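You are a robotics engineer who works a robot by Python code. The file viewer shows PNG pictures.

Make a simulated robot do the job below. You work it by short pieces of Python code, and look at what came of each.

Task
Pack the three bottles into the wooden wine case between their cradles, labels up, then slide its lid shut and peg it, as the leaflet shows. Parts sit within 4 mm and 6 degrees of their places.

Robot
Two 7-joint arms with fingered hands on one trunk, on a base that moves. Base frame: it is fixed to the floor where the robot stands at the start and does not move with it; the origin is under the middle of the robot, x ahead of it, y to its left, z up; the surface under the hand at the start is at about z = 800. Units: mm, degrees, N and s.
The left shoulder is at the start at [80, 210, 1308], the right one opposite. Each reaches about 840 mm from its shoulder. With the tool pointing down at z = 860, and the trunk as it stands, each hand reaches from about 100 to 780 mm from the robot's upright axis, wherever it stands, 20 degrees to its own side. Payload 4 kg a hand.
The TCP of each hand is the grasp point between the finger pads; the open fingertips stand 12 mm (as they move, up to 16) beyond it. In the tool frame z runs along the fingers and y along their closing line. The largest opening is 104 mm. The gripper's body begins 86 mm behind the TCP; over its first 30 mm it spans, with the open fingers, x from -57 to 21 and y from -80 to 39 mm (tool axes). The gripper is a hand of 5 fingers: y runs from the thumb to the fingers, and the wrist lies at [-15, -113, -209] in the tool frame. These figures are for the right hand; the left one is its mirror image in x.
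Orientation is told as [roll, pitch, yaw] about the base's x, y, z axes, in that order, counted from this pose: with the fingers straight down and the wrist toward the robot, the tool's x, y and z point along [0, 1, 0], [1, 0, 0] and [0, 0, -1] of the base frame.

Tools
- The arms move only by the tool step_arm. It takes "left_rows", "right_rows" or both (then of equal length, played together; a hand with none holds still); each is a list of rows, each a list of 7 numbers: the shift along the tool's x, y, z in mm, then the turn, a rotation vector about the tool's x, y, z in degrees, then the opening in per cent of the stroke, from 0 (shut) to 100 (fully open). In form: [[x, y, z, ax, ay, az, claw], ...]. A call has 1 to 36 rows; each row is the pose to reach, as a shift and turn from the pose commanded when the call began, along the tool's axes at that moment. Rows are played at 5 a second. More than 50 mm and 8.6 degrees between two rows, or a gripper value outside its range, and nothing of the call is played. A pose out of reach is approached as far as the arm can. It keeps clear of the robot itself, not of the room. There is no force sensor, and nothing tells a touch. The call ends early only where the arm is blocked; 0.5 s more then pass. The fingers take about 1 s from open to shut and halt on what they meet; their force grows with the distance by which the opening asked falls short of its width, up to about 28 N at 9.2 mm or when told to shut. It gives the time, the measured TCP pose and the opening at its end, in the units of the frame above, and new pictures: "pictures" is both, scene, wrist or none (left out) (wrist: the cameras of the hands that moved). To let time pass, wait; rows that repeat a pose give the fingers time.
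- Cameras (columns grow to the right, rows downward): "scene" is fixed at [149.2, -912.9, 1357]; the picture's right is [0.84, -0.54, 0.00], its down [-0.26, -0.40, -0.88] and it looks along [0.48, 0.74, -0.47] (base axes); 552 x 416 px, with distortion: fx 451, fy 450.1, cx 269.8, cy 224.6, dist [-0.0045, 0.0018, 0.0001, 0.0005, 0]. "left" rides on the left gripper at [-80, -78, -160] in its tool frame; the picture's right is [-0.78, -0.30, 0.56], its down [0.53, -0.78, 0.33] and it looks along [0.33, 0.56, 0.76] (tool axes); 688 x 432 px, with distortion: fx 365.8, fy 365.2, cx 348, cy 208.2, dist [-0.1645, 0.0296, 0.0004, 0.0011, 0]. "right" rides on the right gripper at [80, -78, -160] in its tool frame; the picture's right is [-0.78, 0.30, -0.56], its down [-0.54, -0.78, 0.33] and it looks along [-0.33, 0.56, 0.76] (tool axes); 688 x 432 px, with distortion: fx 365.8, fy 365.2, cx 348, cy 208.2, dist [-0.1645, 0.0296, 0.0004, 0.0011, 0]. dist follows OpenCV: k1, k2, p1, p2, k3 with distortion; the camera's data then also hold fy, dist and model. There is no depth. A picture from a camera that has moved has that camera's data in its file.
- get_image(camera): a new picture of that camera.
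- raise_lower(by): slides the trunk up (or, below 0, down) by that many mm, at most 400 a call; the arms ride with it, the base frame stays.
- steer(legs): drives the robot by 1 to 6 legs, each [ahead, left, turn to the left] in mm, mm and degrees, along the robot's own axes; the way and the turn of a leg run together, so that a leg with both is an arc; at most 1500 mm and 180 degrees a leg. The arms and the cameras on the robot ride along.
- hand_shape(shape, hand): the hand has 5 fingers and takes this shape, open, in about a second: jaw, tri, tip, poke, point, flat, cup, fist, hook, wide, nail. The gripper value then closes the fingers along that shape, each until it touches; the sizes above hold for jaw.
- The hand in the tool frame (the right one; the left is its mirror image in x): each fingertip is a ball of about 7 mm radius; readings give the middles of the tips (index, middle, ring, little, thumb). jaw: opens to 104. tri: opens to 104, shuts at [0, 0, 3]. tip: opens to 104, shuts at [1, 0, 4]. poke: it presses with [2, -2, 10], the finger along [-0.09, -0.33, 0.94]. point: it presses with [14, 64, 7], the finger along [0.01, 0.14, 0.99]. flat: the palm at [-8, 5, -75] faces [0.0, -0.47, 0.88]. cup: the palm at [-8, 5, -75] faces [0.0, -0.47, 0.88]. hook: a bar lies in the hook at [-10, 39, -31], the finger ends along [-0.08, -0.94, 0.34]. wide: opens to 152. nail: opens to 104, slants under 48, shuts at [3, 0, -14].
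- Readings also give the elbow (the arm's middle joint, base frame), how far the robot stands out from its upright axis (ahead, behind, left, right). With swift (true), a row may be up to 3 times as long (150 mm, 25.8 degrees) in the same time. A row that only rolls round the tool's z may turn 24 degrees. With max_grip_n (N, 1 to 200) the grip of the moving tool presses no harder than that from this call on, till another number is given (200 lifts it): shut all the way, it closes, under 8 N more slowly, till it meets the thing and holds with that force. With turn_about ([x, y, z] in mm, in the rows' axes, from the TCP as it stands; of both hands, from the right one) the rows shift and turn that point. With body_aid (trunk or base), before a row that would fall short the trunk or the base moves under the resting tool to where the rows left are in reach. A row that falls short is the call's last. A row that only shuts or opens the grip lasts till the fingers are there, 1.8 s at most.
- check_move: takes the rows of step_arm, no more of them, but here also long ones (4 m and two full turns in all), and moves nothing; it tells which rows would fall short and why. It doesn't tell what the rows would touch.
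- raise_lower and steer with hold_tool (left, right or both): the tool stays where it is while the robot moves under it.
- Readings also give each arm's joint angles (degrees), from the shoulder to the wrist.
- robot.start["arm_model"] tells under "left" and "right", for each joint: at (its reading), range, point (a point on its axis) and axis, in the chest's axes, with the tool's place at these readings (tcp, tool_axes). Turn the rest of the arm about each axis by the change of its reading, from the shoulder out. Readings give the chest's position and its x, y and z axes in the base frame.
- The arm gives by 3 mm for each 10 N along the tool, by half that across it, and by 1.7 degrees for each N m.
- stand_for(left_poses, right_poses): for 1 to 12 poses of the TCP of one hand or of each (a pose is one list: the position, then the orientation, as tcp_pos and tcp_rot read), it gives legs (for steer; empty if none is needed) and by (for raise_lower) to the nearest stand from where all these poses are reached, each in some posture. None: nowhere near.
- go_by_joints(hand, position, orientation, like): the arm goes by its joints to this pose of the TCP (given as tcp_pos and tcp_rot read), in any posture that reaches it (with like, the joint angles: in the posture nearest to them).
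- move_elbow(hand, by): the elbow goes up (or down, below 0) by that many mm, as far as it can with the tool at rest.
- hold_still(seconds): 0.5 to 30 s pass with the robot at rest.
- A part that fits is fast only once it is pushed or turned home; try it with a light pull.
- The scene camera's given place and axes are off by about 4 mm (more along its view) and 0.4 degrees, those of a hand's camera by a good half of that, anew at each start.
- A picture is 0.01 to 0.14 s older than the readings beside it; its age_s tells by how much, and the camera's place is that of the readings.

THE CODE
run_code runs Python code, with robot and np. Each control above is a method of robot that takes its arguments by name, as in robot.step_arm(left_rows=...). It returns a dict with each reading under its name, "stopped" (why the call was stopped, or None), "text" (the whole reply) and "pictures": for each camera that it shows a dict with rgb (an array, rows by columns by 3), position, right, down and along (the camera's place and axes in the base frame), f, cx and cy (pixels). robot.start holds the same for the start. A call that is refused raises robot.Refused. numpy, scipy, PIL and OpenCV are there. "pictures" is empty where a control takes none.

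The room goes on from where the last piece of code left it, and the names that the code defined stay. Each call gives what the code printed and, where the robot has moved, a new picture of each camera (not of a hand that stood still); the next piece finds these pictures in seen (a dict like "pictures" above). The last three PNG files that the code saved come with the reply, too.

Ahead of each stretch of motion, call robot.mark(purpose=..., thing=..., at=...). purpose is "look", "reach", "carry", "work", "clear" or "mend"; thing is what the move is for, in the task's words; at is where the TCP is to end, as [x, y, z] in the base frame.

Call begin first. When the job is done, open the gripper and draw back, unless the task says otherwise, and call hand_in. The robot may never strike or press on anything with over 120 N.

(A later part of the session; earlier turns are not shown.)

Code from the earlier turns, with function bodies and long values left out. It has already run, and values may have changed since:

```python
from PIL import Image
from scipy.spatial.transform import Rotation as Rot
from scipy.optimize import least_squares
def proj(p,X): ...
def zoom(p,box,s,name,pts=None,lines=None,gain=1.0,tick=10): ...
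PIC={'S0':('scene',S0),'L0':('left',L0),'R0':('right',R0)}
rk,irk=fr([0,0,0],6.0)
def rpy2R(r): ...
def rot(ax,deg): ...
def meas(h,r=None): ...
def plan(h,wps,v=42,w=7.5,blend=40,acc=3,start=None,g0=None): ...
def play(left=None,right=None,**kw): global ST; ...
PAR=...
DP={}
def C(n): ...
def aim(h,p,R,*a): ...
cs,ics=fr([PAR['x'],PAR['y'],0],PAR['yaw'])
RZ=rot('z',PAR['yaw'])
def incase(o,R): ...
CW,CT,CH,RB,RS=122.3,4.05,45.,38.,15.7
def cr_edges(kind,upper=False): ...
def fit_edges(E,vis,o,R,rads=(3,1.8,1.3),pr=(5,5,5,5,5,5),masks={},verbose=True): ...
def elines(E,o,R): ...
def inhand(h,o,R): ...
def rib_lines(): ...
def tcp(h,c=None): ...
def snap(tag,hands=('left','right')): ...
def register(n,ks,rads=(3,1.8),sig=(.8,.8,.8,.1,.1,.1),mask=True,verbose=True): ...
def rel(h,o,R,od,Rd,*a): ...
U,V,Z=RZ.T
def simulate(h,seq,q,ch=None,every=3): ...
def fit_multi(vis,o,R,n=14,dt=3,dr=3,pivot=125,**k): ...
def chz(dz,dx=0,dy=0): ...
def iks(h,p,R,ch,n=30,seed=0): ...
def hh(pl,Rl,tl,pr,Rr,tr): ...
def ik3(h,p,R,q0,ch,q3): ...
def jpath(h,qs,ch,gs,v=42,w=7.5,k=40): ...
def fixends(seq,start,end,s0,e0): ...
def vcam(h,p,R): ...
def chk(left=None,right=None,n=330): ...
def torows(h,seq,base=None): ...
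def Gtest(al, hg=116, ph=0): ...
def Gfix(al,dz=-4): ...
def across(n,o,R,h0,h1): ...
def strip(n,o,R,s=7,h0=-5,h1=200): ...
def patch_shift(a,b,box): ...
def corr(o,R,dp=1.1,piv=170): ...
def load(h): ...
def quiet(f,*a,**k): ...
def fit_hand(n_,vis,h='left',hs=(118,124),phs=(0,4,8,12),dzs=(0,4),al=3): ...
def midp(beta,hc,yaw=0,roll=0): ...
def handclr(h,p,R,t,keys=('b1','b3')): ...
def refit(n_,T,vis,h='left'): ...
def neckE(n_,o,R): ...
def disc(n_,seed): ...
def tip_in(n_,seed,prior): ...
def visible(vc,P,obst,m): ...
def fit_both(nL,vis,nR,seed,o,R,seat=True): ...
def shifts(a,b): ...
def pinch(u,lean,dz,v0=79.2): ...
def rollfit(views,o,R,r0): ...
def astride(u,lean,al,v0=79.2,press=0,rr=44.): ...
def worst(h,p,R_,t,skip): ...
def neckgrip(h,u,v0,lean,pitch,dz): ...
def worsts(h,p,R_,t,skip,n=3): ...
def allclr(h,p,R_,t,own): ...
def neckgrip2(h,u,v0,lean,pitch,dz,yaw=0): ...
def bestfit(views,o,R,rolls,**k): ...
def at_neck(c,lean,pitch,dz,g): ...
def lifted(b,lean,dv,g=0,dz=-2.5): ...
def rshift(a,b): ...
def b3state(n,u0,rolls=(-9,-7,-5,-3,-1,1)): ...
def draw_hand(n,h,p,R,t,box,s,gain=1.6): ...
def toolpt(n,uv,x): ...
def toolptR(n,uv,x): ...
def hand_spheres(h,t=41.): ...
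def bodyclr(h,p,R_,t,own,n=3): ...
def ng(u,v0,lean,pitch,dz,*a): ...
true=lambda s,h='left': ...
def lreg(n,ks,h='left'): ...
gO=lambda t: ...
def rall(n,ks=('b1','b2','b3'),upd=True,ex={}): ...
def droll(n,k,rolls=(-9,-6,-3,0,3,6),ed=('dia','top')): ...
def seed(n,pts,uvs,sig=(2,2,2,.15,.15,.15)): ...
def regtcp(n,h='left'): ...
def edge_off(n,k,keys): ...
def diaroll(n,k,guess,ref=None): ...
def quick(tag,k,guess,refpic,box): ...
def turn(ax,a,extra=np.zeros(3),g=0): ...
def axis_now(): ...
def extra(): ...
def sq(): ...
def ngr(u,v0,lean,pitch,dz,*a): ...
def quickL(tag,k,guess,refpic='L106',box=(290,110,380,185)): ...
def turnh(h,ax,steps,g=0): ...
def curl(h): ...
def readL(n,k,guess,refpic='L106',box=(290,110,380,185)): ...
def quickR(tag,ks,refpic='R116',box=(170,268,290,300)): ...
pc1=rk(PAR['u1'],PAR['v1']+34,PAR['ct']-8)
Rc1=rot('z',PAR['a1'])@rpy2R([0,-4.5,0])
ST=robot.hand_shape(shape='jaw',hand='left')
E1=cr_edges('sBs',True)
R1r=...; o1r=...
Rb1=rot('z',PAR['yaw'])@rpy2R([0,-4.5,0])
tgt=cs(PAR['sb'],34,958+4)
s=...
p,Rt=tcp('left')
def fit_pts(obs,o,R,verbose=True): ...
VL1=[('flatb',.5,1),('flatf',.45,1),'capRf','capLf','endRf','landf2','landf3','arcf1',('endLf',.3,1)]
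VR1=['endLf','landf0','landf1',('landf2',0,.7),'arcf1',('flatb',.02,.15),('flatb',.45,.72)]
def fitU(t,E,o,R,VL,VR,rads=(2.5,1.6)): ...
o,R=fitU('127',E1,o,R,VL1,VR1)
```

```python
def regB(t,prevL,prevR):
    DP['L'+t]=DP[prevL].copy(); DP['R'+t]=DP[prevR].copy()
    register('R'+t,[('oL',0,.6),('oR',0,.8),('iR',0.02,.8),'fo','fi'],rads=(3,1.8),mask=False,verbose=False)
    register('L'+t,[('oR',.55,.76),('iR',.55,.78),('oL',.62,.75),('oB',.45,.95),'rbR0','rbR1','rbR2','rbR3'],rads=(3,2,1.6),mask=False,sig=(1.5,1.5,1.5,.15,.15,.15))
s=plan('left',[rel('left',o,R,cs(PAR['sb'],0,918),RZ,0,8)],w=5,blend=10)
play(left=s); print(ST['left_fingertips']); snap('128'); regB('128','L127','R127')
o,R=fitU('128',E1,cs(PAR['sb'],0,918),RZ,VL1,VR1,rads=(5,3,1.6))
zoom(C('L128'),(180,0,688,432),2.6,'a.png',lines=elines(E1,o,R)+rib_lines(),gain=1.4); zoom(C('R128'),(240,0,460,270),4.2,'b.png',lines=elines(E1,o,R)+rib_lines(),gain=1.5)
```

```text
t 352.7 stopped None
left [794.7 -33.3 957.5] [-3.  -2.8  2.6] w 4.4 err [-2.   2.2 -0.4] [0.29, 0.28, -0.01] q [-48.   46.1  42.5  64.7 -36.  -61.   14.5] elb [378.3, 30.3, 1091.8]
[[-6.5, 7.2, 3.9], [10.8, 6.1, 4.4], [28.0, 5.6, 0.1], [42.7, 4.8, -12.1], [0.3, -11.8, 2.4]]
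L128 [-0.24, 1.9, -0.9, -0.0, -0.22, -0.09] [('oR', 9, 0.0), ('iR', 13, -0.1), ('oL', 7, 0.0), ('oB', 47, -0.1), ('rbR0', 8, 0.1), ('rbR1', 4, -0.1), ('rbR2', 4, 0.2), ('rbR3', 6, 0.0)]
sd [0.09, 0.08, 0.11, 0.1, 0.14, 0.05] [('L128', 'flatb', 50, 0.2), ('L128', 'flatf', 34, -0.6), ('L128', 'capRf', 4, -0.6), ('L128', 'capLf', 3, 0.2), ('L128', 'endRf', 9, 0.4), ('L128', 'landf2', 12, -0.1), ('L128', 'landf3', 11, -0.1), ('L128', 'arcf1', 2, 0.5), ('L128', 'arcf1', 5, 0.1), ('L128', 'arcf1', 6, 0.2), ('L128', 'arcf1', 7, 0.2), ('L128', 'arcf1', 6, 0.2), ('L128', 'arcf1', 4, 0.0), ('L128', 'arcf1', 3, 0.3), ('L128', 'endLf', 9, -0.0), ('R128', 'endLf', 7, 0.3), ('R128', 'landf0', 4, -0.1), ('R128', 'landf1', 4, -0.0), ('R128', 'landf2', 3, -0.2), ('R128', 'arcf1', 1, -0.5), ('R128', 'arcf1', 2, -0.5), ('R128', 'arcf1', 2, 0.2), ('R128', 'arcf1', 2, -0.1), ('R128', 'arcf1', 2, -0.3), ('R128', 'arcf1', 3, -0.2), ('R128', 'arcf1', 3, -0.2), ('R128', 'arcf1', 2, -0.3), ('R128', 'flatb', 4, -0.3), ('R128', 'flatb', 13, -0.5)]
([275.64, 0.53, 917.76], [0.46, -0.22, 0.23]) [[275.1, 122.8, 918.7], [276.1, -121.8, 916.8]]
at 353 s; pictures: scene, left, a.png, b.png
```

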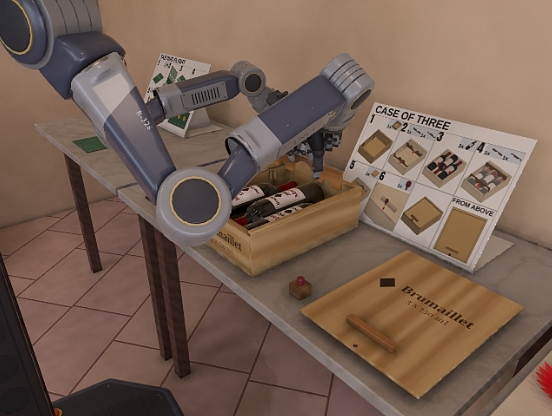

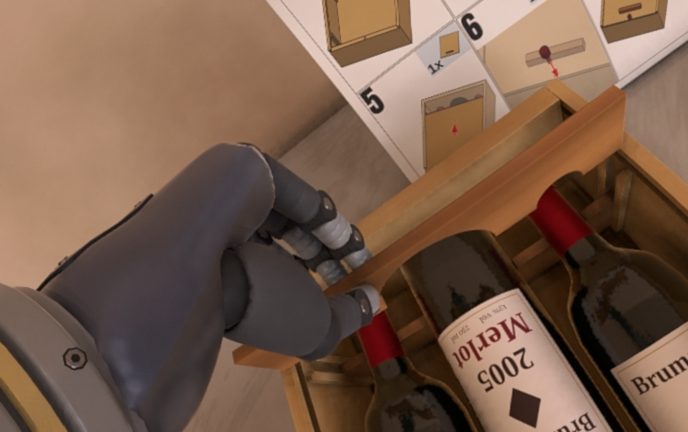

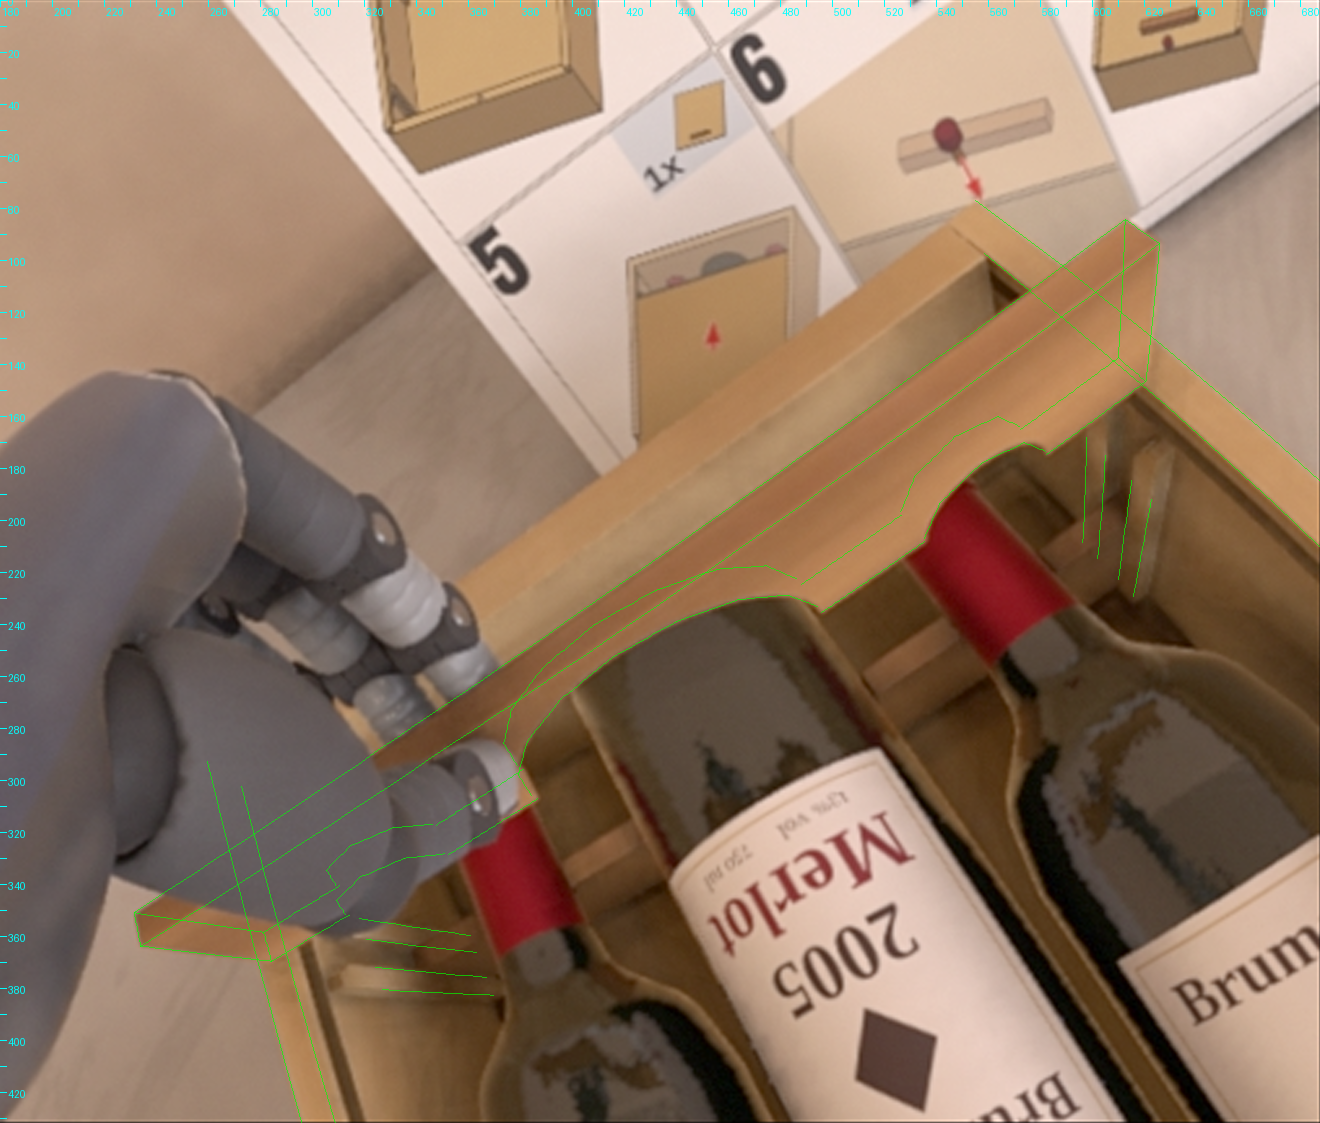

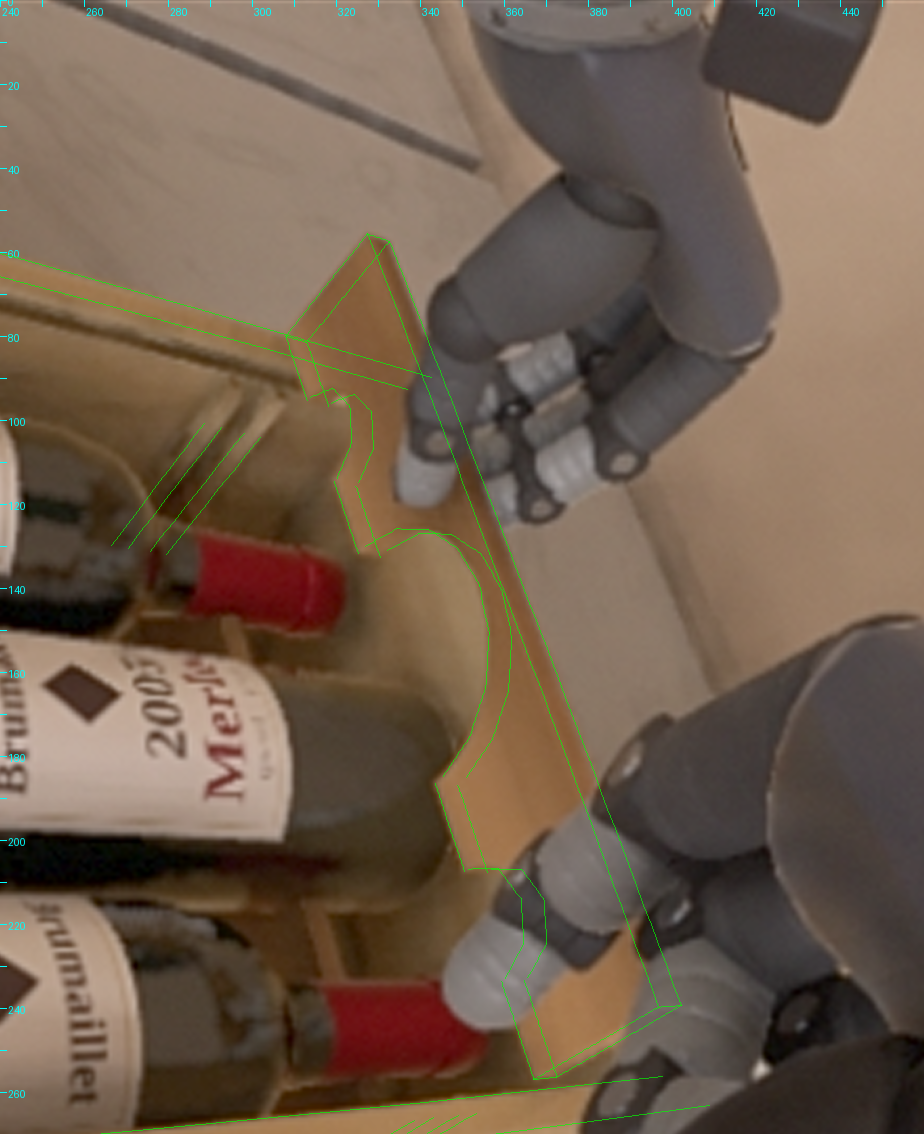

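```python
def inhand_shift(a,b,boxes): return [np.round(patch_shift(PIC[a][1],PIC[b][1],bx),2).tolist() for bx in boxes]
s=plan('left',[rel('left',o,R,cs(PAR['sb'],0,915),RZ,0,5),rel('left',o,R,cs(PAR['sb'],0,902),RZ,0,7)],w=5,blend=6)
play(left=s); print(ST['left_fingertips']); snap('129'); regB('129','L128','R128')
o,R=fitU('129',E1,cs(PAR['sb'],0,902),RZ,[k for k in VL1 if k!='endRf']+[('endRf',.4,1)],[('endLf',.4,1)]+VR1[1:],rads=(4,2.5,1.6)); print(inhand('left',o,R)[0])
zoom(C('L129'),(180,0,688,432),2.6,'a.png',lines=elines(E1,o,R)+rib_lines(),gain=1.4); zoom(C('R129'),(240,0,460,270),4.2,'b.png',lines=elines(E1,o,R)+rib_lines(),gain=1.5)
```

```text
t 353.7 stopped None
left [792.1 -36.3 940.9] [-3.7 -3.   2.7] w 4.2 err [-3.  -0.4 -1. ] [0.08, -0.11, 0.28] q [-48.2  44.4  42.9  63.8 -35.  -58.6  15.5] elb [374.0, 29.6, 1085.7]
[[-6.5, 7.2, 3.9], [10.8, 6.1, 4.4], [28.0, 5.6, 0.1], [42.7, 4.8, -12.1], [0.3, -11.8, 2.4]]
L129 [-0.75, 1.11, -1.03, -0.1, -0.09, -0.02] [('oR', 10, 0.3), ('iR', 14, -0.3), ('oL', 8, 0.0), ('oB', 48, -0.0), ('rbR0', 9, 0.4), ('rbR1', 9, -0.2), ('rbR2', 4, -0.4), ('rbR3', 5, 0.3)]
sd [0.09, 0.07, 0.1, 0.1, 0.14, 0.05] [('L129', 'flatb', 45, -0.4), ('L129', 'flatf', 49, 0.7), ('L129', 'capRf', 4, -0.3), ('L129', 'capLf', 3, 0.2), ('L129', 'landf2', 12, 0.1), ('L129', 'landf3', 12, 0.0), ('L129', 'arcf1', 2, 0.2), ('L129', 'arcf1', 4, 0.1), ('L129', 'arcf1', 6, -0.1), ('L129', 'arcf1', 7, -0.1), ('L129', 'arcf1', 6, -0.1), ('L129', 'arcf1', 5, 0.2), ('L129', 'arcf1', 3, 0.3), ('L129', 'endLf', 7, -0.3), ('L129', 'endRf', 8, 0.1), ('R129', 'endLf', 4, 0.3), ('R129', 'landf0', 3, 0.1), ('R129', 'landf1', 4, -0.1), ('R129', 'landf2', 3, -0.2), ('R129', 'arcf1', 2, 0.2), ('R129', 'arcf1', 1, 0.5), ('R129', 'arcf1', 2, 0.1), ('R129', 'arcf1',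 2, -0.3), ('R129', 'arcf1', 2, -0.4), ('R129', 'arcf1', 3, -0.2), ('R129', 'arcf1', 3, -0.4), ('R129', 'arcf1', 2, -0.5), ('R129', 'flatb', 3, -0.4), ('R129', 'flatb', 13, -0.7)]
([272.85, -2.98, 903.72], [-3.56, 0.16, 0.27]) [[272.3, 119.1, 896.1], [273.4, -125.0, 911.3]]
[-32.5  -1.9  39.6]
at 354 s; pictures: scene, left, a.png, b.png
```

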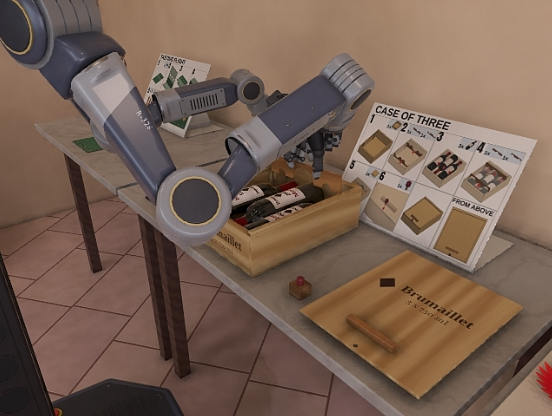

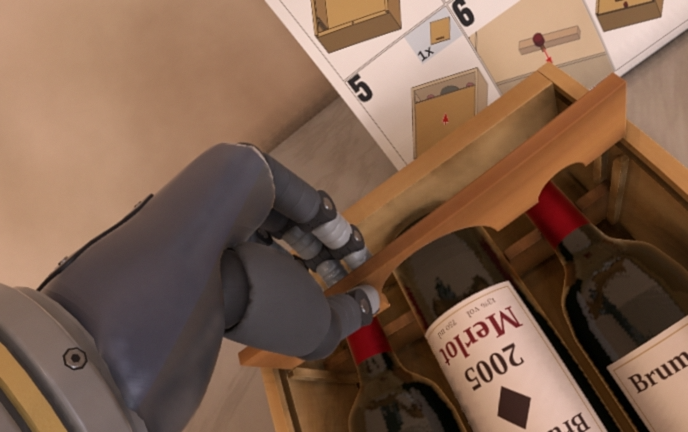

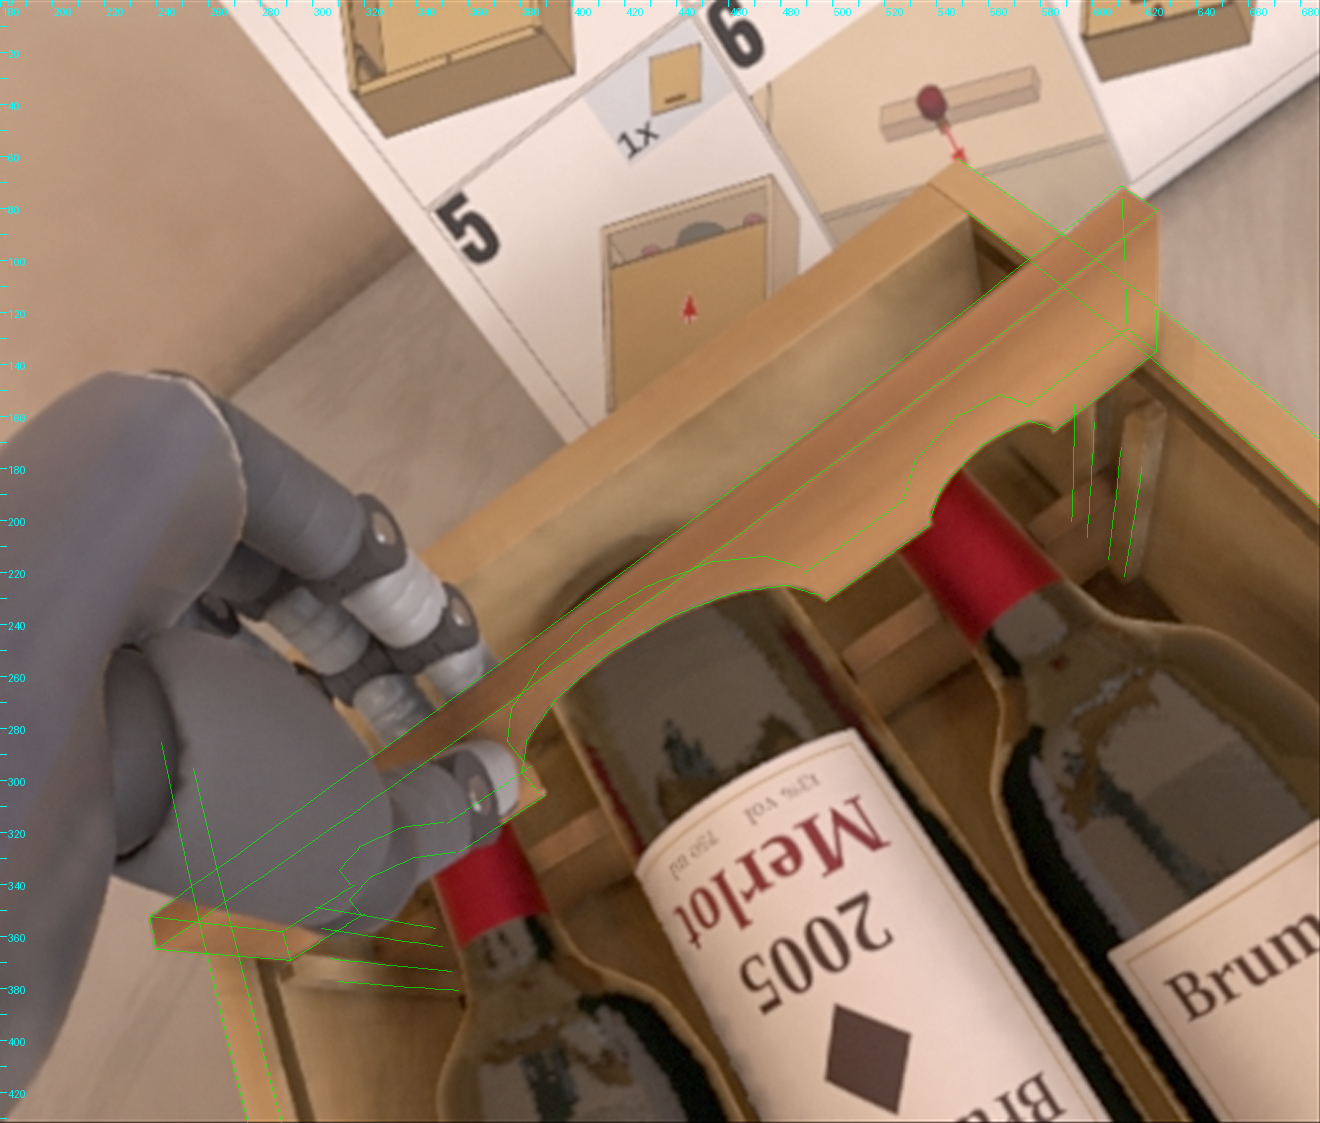

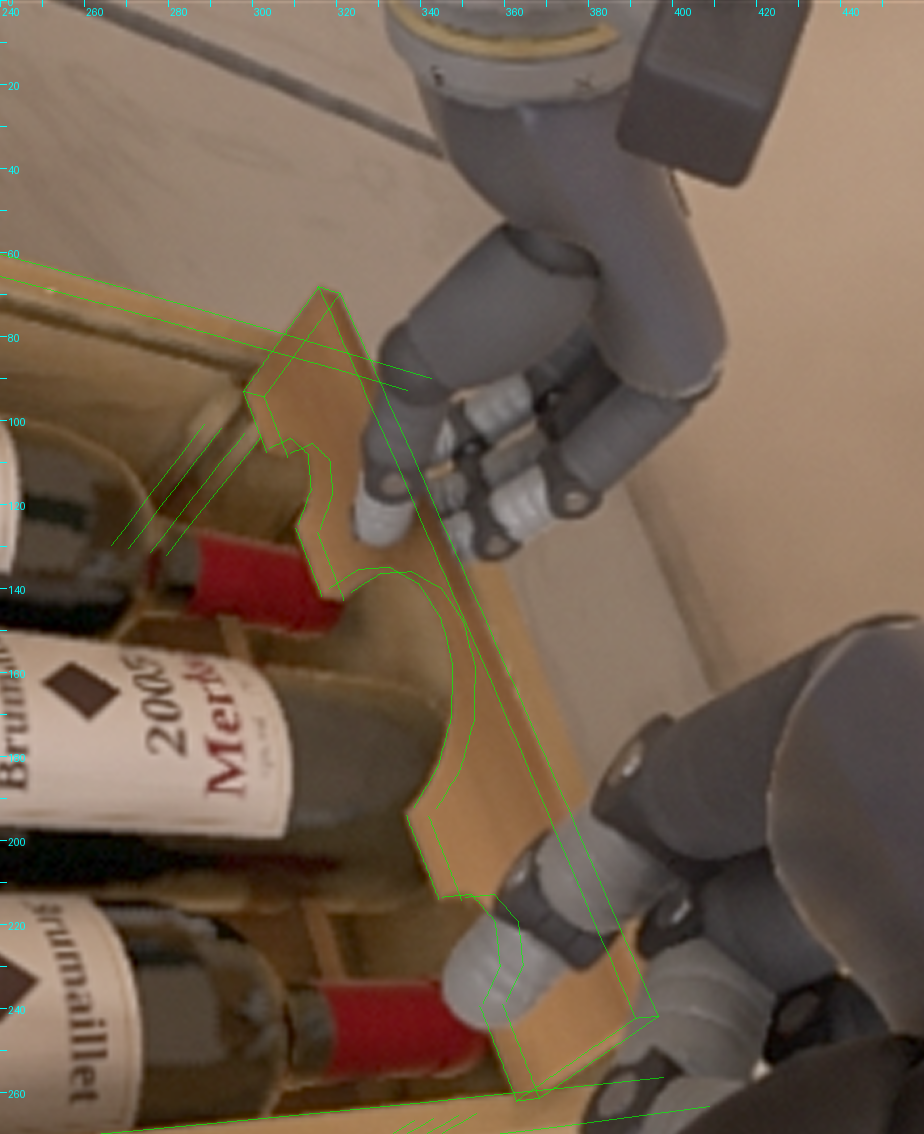

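```python
Rro=lambda a:RZ@rot('x',a)
robot.mark(purpose='mend',thing='upper back cradle',at=cs(PAR['sb'],34,891).round(0).tolist())
s=[rel('left',o,R,cs(273.3,-1.6,905.3),Rro(-3.5),0),rel('left',o,R,cs(273.8,.1,905.4),Rro(-3.4),0),rel('left',o,R,cs(273.8,.4,903),Rro(-2.3),0),rel('left',o,R,cs(273.8,.3,899.5),Rro(-.9),0),rel('left',o,R,cs(273.8,.2,894),Rro(0),0),rel('left',o,R,cs(273.8,.1,888),Rro(0),0)]
play(left=s); print(ST['left_fingertips']); snap('130'); regB('130','L129','R129')
VL2=[('flatb',.5,1),('flatf',.45,1),'capRf','capLf','landf2',('landf3',0,.7),'arcf1',('endRf',.6,1)]; VR2=['landf0','landf1',('landf2',0,.7),'arcf1',('flatb',.02,.15),('flatb',.45,.72),'endLf']
o,R=fitU('130',E1,cs(PAR['sb'],0,888),RZ,VL2,VR2,rads=(4,2.5,1.6)); print(inhand('left',o,R)[0],inhand_shift('L129','L130',[(480,160,590,240)]))
zoom(C('L130'),(180,0,688,432),2.6,'a.png',lines=elines(E1,o,R)+rib_lines(),gain=1.4); zoom(C('R130'),(240,0,460,270),4.2,'b.png',lines=elines(E1,o,R)+rib_lines(),gain=1.5)
```

```text
t 355.3 stopped None
left [794.9 -36.1 926.4] [ 0.2 -2.5  2. ] w 3.4 err [-1.1 -0.9 -1.9] [0.4, 0.24, 0.04] q [-47.3  45.   41.1  59.6 -38.9 -57.6  17.3] elb [377.8, 29.0, 1085.8]
[[-6.5, 7.2, 3.9], [10.8, 6.1, 4.4], [28.0, 5.6, 0.1], [42.7, 4.8, -12.1], [-0.5, -12.6, 3.5]]
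L130 [0.72, 2.69, -1.63, -0.14, -0.01, -0.02] [('oR', 7, -0.0), ('iR', 11, -0.1), ('oL', 7, 0.0), ('oB', 53, -0.1), ('rbR0', 11, 0.5), ('rbR1', 10, -0.4), ('rbR2', 2, 0.3), ('rbR3', 1, -1.3)]
sd [0.19, 0.09, 0.17, 0.16, 0.26, 0.08] [('L130', 'flatb', 6, -1.0), ('L130', 'flatf', 17, 0.1), ('L130', 'capRf', 4, -0.8), ('L130', 'capLf', 1, -0.0), ('L130', 'landf3', 2, 0.3), ('L130', 'arcf1', 1, 0.2), ('L130', 'arcf1', 2, -0.1), ('L130', 'arcf1', 4, 0.1), ('L130', 'arcf1', 5, 0.2), ('L130', 'arcf1', 7, 0.3), ('L130', 'arcf1', 6, 0.3), ('L130', 'arcf1', 5, 0.1), ('L130', 'arcf1', 3, -0.7), ('L130', 'endRf', 3, 0.4), ('R130', 'landf0', 2, 0.1), ('R130', 'landf1', 1, 1.0), ('R130', 'arcf1', 2, 0.2), ('R130', 'arcf1', 1, -0.9), ('R130', 'arcf1', 2, -0.7), ('R130', 'arcf1', 2, -0.3), ('R130', 'arcf1', 2, -0.5), ('R130', 'arcf1', 3, -0.5), ('R130', 'arcf1', 2, -0.6), ('R130', 'arcf1', 2, -0.4), ('R130', 'flatb', 3, 0.7), ('R130', 'flatb', 2, -0.3), ('R130', 'endLf', 5, -0.0)]
([273.53, 1.28, 887.37], [-0.8, 0.06, -0.99]) [[275.6, 123.5, 885.7], [271.4, -121.0, 889.1]]
[-30.5  -4.9  41.3] [[-1.12, 7.55]]
at 356 s; pictures: scene, left, a.png, b.png
```

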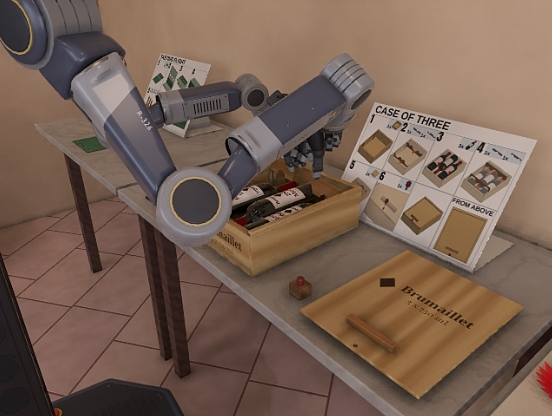

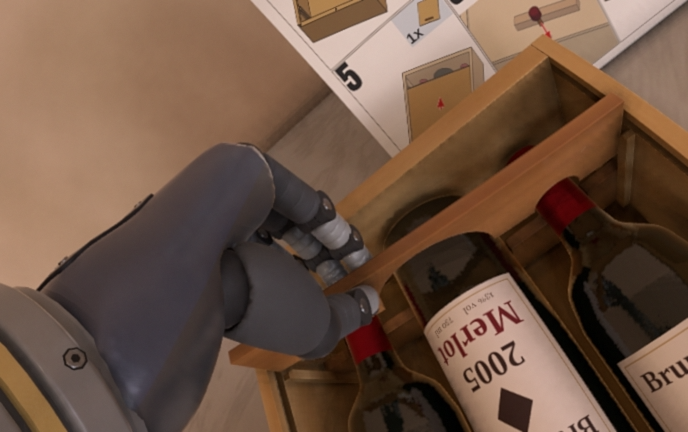

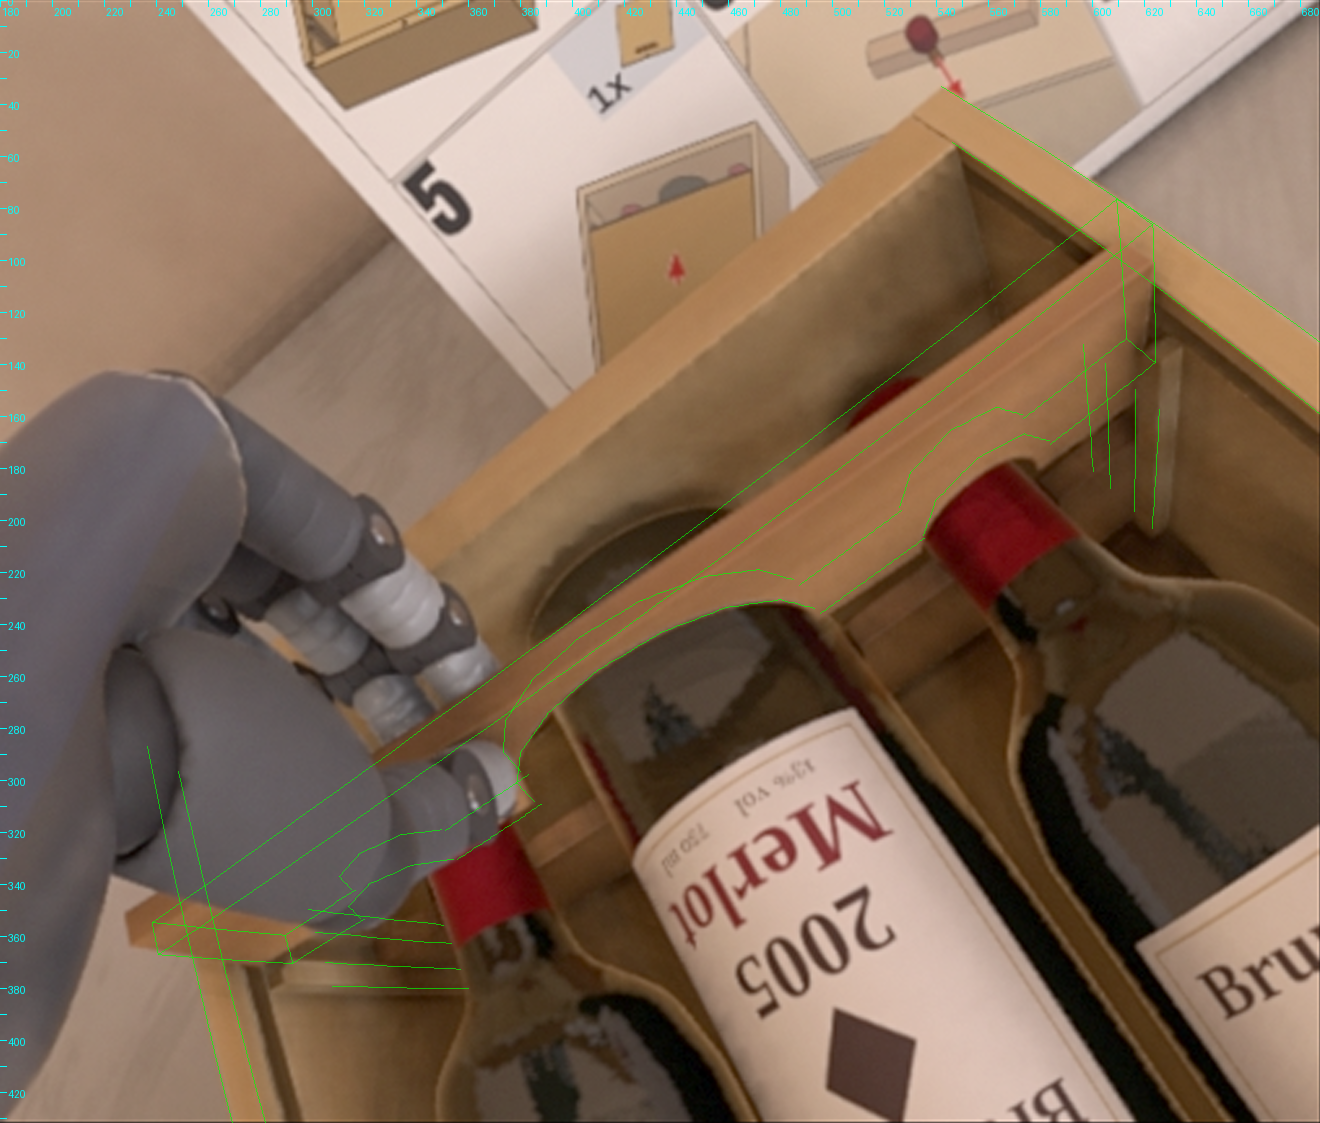

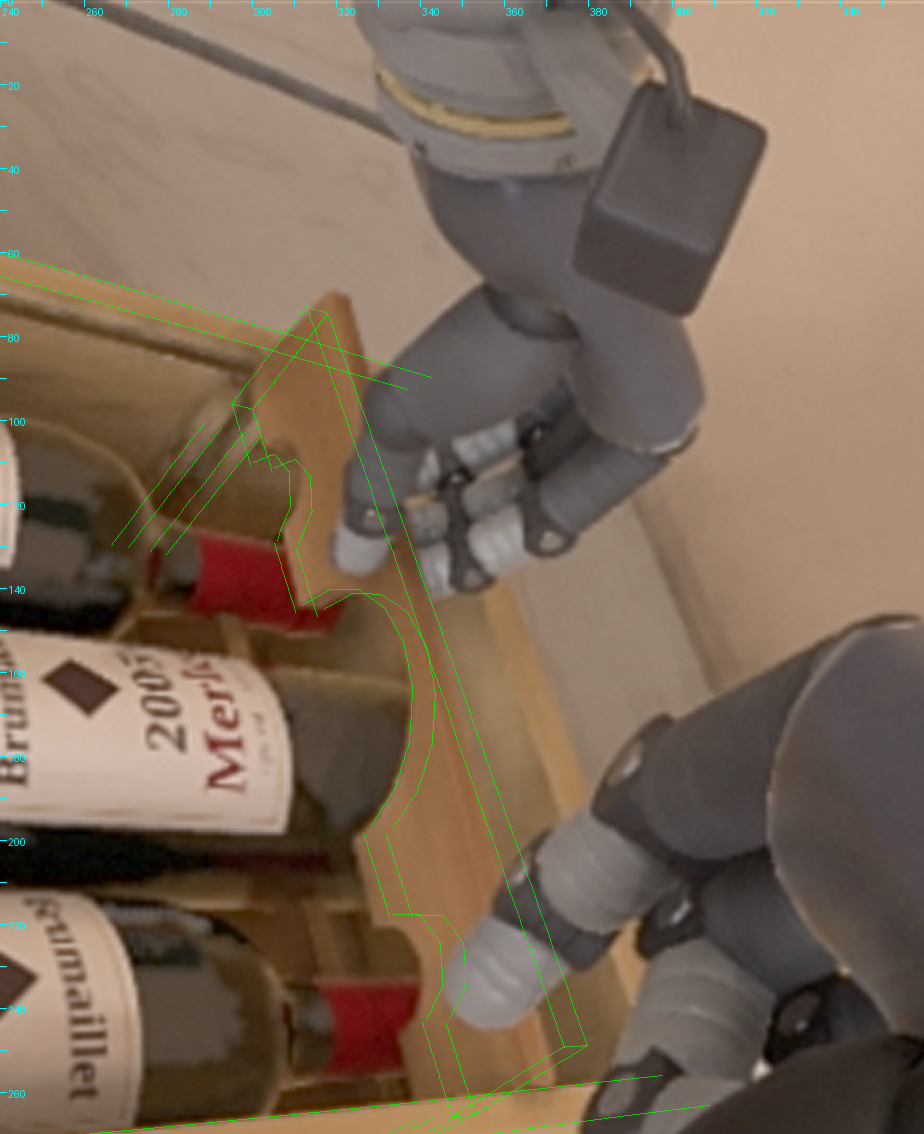

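```python
o,R=fit_pts({'L130':[((CT,-CW,45),(613,95.5)),((-CT,-CW,45),(624,101)),((-CT,-95.7,0),(577,176.5)),((-CT,-38,0),(492.5,235.5)),((-CT,CW,45),(229.5,364))],'R130':[((-CT,CW,45),(318,69.3)),((-CT,64.3,0),(307,128)),((-CT,-38,0),(324.3,200.5)),((-CT,-64.3,0),(330,220))]},o,R); print(incase(o,R))
o,R=fitU('130',E1,o,R,VL2,VR2,rads=(2.5,1.6)); print([ics(o+R@np.array(c)).round(1).tolist() for c in [(0,CW,45),(0,-CW,45)]])
I=Image.new('RGB',(1500,1300))
I.paste(zoom(C('L130'),(215,330,365,420),5,None,gain=1.7),(0,0)); I.paste(zoom(C('L130'),(215,330,365,420),5,None,lines=elines(E1,o,R)+rib_lines(),gain=1.7),(750,0))
I.paste(zoom(C('L130'),(560,70,660,180),7.5,None,gain=1.7),(0,460)); I.paste(zoom(C('L130'),(560,70,660,180),7.5,None,lines=elines(E1,o,R)+rib_lines(),gain=1.7),(750,460)); I.save('a.png')
I=Image.new('RGB',(1440,840)); I.paste(zoom(C('R130'),(270,60,330,130),12,None,gain=1.6),(0,0)); I.paste(zoom(C('R130'),(270,60,330,130),12,None,lines=elines(E1,o,R)+rib_lines(),gain=1.6),(720,0)); I.save('b.png')
```

```text
res [-1.1, -3.6, 0.7, 0.8, 0.0, 1.5, 0.0, 0.3, 1.0, 0.2, 0.4, -0.2, 1.9, -1.3, 1.3, -0.2, 0.4, 1.1]
([277.0, 2.52, 885.11], [6.07, -3.28, -0.23])
sd [0.1, 0.08, 0.11, 0.11, 0.14, 0.07] [('L130', 'flatb', 60, 0.1), ('L130', 'flatf', 26, -0.4), ('L130', 'capRf', 3, -0.0), ('L130', 'capLf', 3, 0.1), ('L130', 'landf2', 11, -0.0), ('L130', 'landf3', 8, -0.0), ('L130', 'arcf1', 3, 0.2), ('L130', 'arcf1', 5, 0.2), ('L130', 'arcf1', 6, 0.2), ('L130', 'arcf1', 7, 0.2), ('L130', 'arcf1', 6, 0.3), ('L130', 'arcf1', 4, 0.3), ('L130', 'arcf1', 2, 0.4), ('L130', 'endRf', 5, -0.1), ('R130', 'landf0', 3, 0.1), ('R130', 'landf1', 4, -0.4), ('R130', 'landf2', 3, -0.0), ('R130', 'arcf1', 1, 0.2), ('R130', 'arcf1', 1, -0.1), ('R130', 'arcf1', 2, 0.0), ('R130', 'arcf1',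 2, 0.2), ('R130', 'arcf1', 2, 0.1), ('R130', 'arcf1', 3, -0.2), ('R130', 'arcf1', 2, -0.2), ('R130', 'arcf1', 2, -0.3), ('R130', 'flatb', 4, -0.6), ('R130', 'flatb', 11, -0.7), ('R130', 'endLf', 6, 0.4)]
([274.85, 2.76, 885.01], [6.04, -0.01, -0.08]) [[275.0, 124.4, 897.9], [274.7, -118.9, 872.1]]
[[275.0, 119.6, 942.6], [274.7, -123.6, 916.9]]
at 356 s; pictures: a.png, b.png
```

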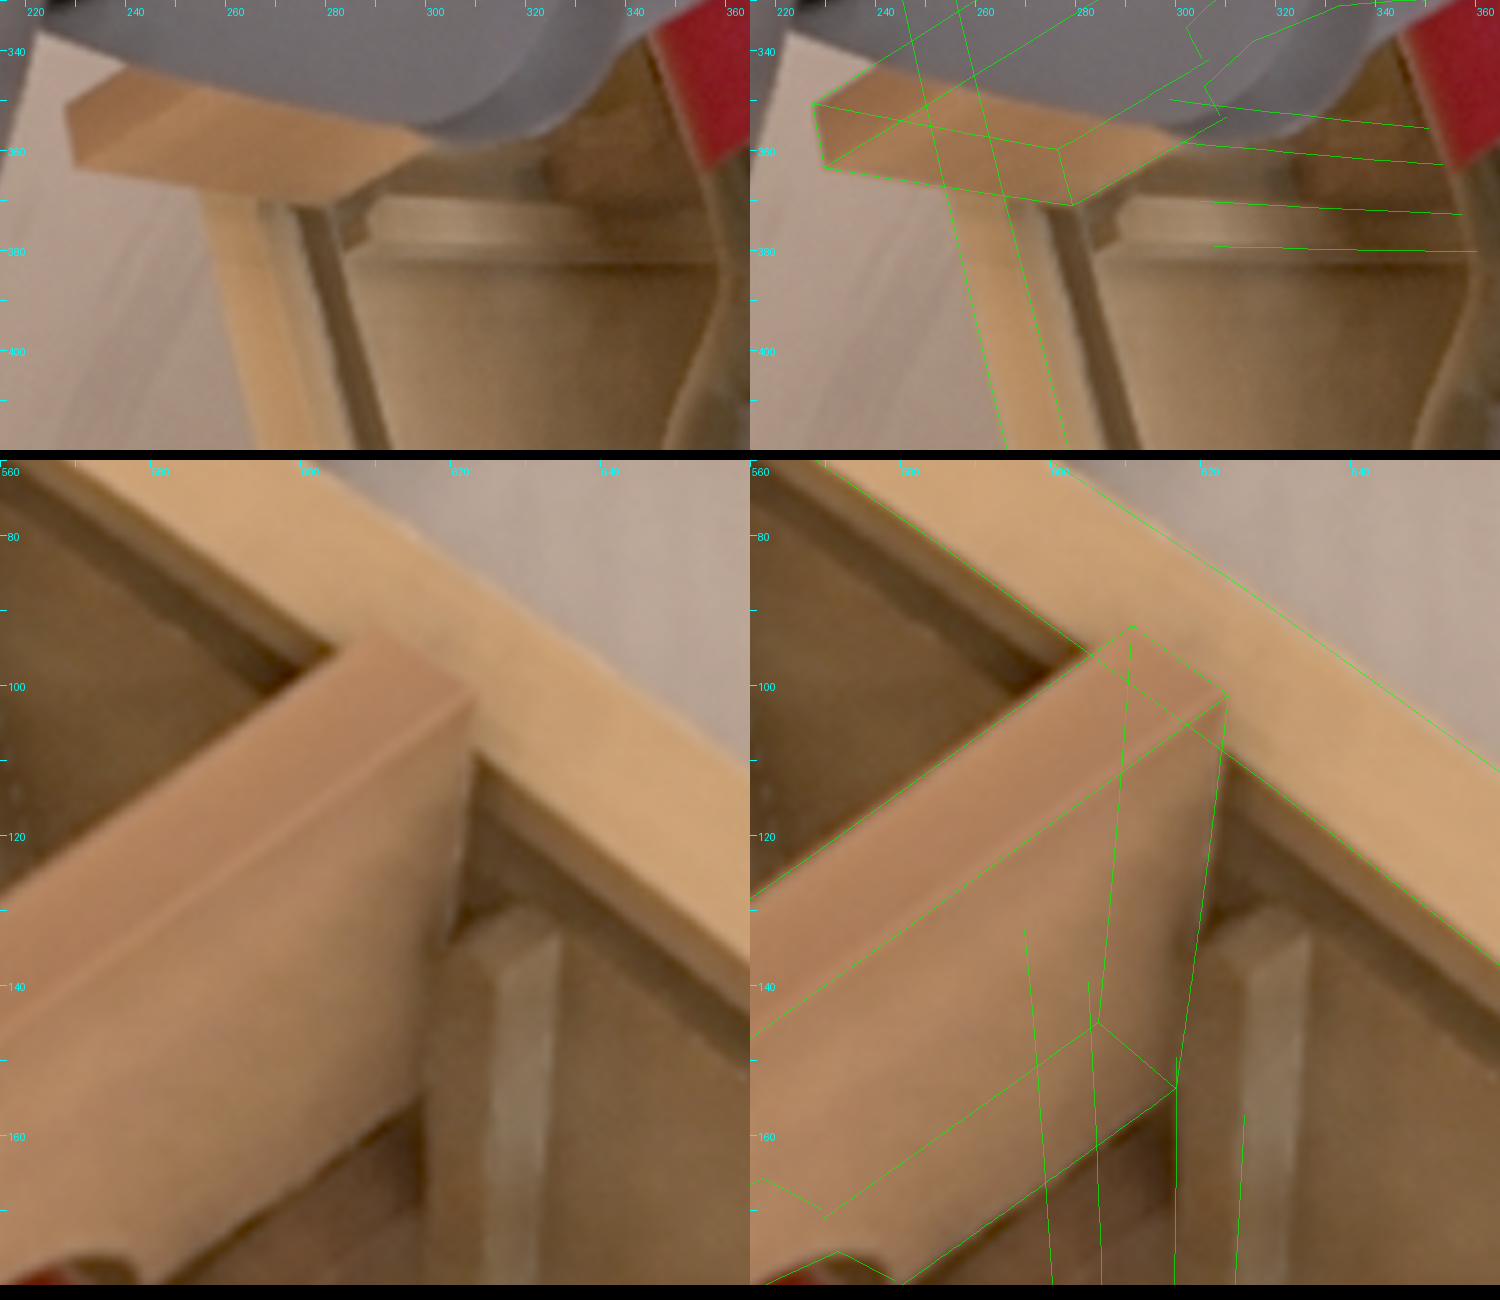

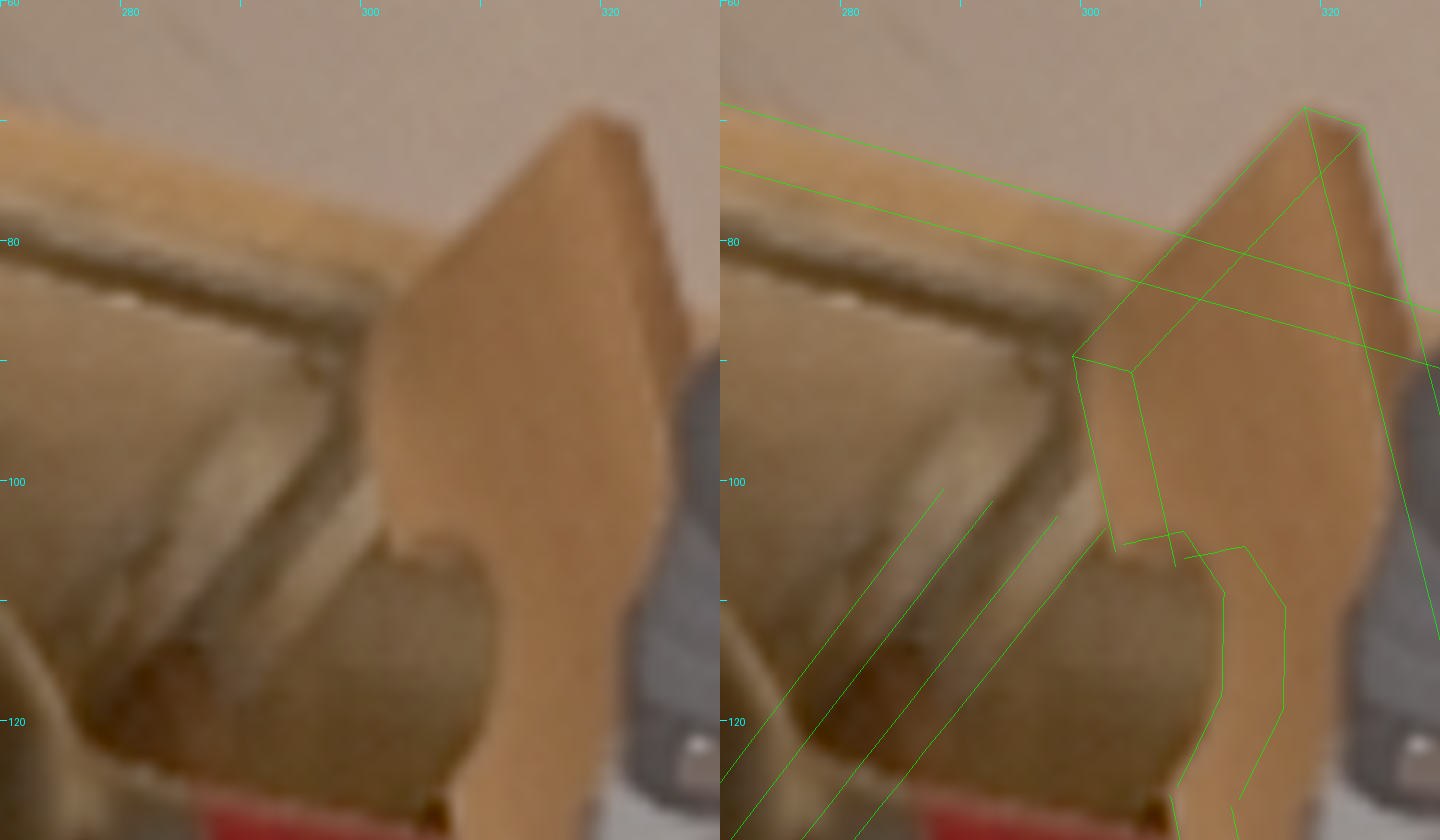

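```python
def byL(u,v,z,a): R_=Rro(a); return rel('left',o,R,cs(u,v,z)-R_@np.array([0,CW,0]),R_,0)
s=[byL(274.7,124.4,898.3,4.6),byL(274.3,124,898.7,2.4),byL(274,123.1,898.9,.9),byL(274,122.2,898.9,.4)]
play(left=s); print(ST['left_fingertips']); snap('131'); regB('131','L130','R130')
o,R=fitU('131',E1,cs(274,0,898),Rro(.6),VL2,VR2,rads=(6,4,2.5,1.6))
zoom(C('L131'),(180,0,688,432),2.6,'a.png',lines=elines(E1,o,R)+rib_lines(),gain=1.4); zoom(C('R131'),(240,0,460,270),4.2,'b.png',lines=elines(E1,o,R)+rib_lines(),gain=1.5)
```

```text
t 357.1 stopped None
left [793.  -32.8 937.9] [-5.4 -3.2  2.3] w 3.4 err [-2.   1.2 -0.3] [0.43, 0.05, -0.03] q [-48.4  43.8  44.8  64.9 -32.6 -57.4  13.1] elb [370.6, 33.4, 1080.3]
[[-6.5, 7.2, 3.9], [10.8, 6.1, 4.4], [28.0, 5.6, 0.1], [42.7, 4.8, -12.1], [-0.5, -12.6, 3.5]]
L131 [-1.29, 1.34, -1.59, -0.16, -0.13, -0.07] [('oR', 10, 0.2), ('iR', 13, -0.3), ('oL', 8, 0.0), ('oB', 40, -0.1), ('rbR0', 11, 0.5), ('rbR1', 7, -0.2), ('rbR2', 5, -0.1), ('rbR3', 3, 0.0)]
sd [0.11, 0.08, 0.11, 0.11, 0.14, 0.07] [('L131', 'flatb', 47, -0.8), ('L131', 'flatf', 51, 0.9), ('L131', 'capRf', 4, -0.4), ('L131', 'capLf', 3, 0.1), ('L131', 'landf2', 11, 0.2), ('L131', 'landf3', 8, 0.1), ('L131', 'arcf1', 3, 0.4), ('L131', 'arcf1', 4, 0.2), ('L131', 'arcf1', 6, 0.0), ('L131', 'arcf1', 7, 0.0), ('L131', 'arcf1', 6, 0.0), ('L131', 'arcf1', 4, 0.1), ('L131', 'arcf1', 2, 0.4), ('L131', 'endRf', 5, -0.0), ('R131', 'landf0', 3, 0.1), ('R131', 'landf1', 4, -0.2), ('R131', 'landf2', 3, -0.4), ('R131', 'arcf1', 2, 0.3), ('R131', 'arcf1', 2, -0.3), ('R131', 'arcf1', 2, -0.2), ('R131', 'arcf1', 2, -0.4), ('R131', 'arcf1', 3, -0.5), ('R131', 'arcf1', 3, -0.4), ('R131', 'arcf1', 2, -0.5), ('R131', 'flatb', 3, 0.2), ('R131', 'flatb', 13, -0.8), ('R131', 'endLf', 7, 0.2)]
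([274.03, 1.1, 898.54], [-0.48, -0.81, -0.12]) [[274.3, 123.4, 897.5], [273.8, -121.2, 899.6]]
at 358 s; pictures: scene, left, a.png, b.png
```

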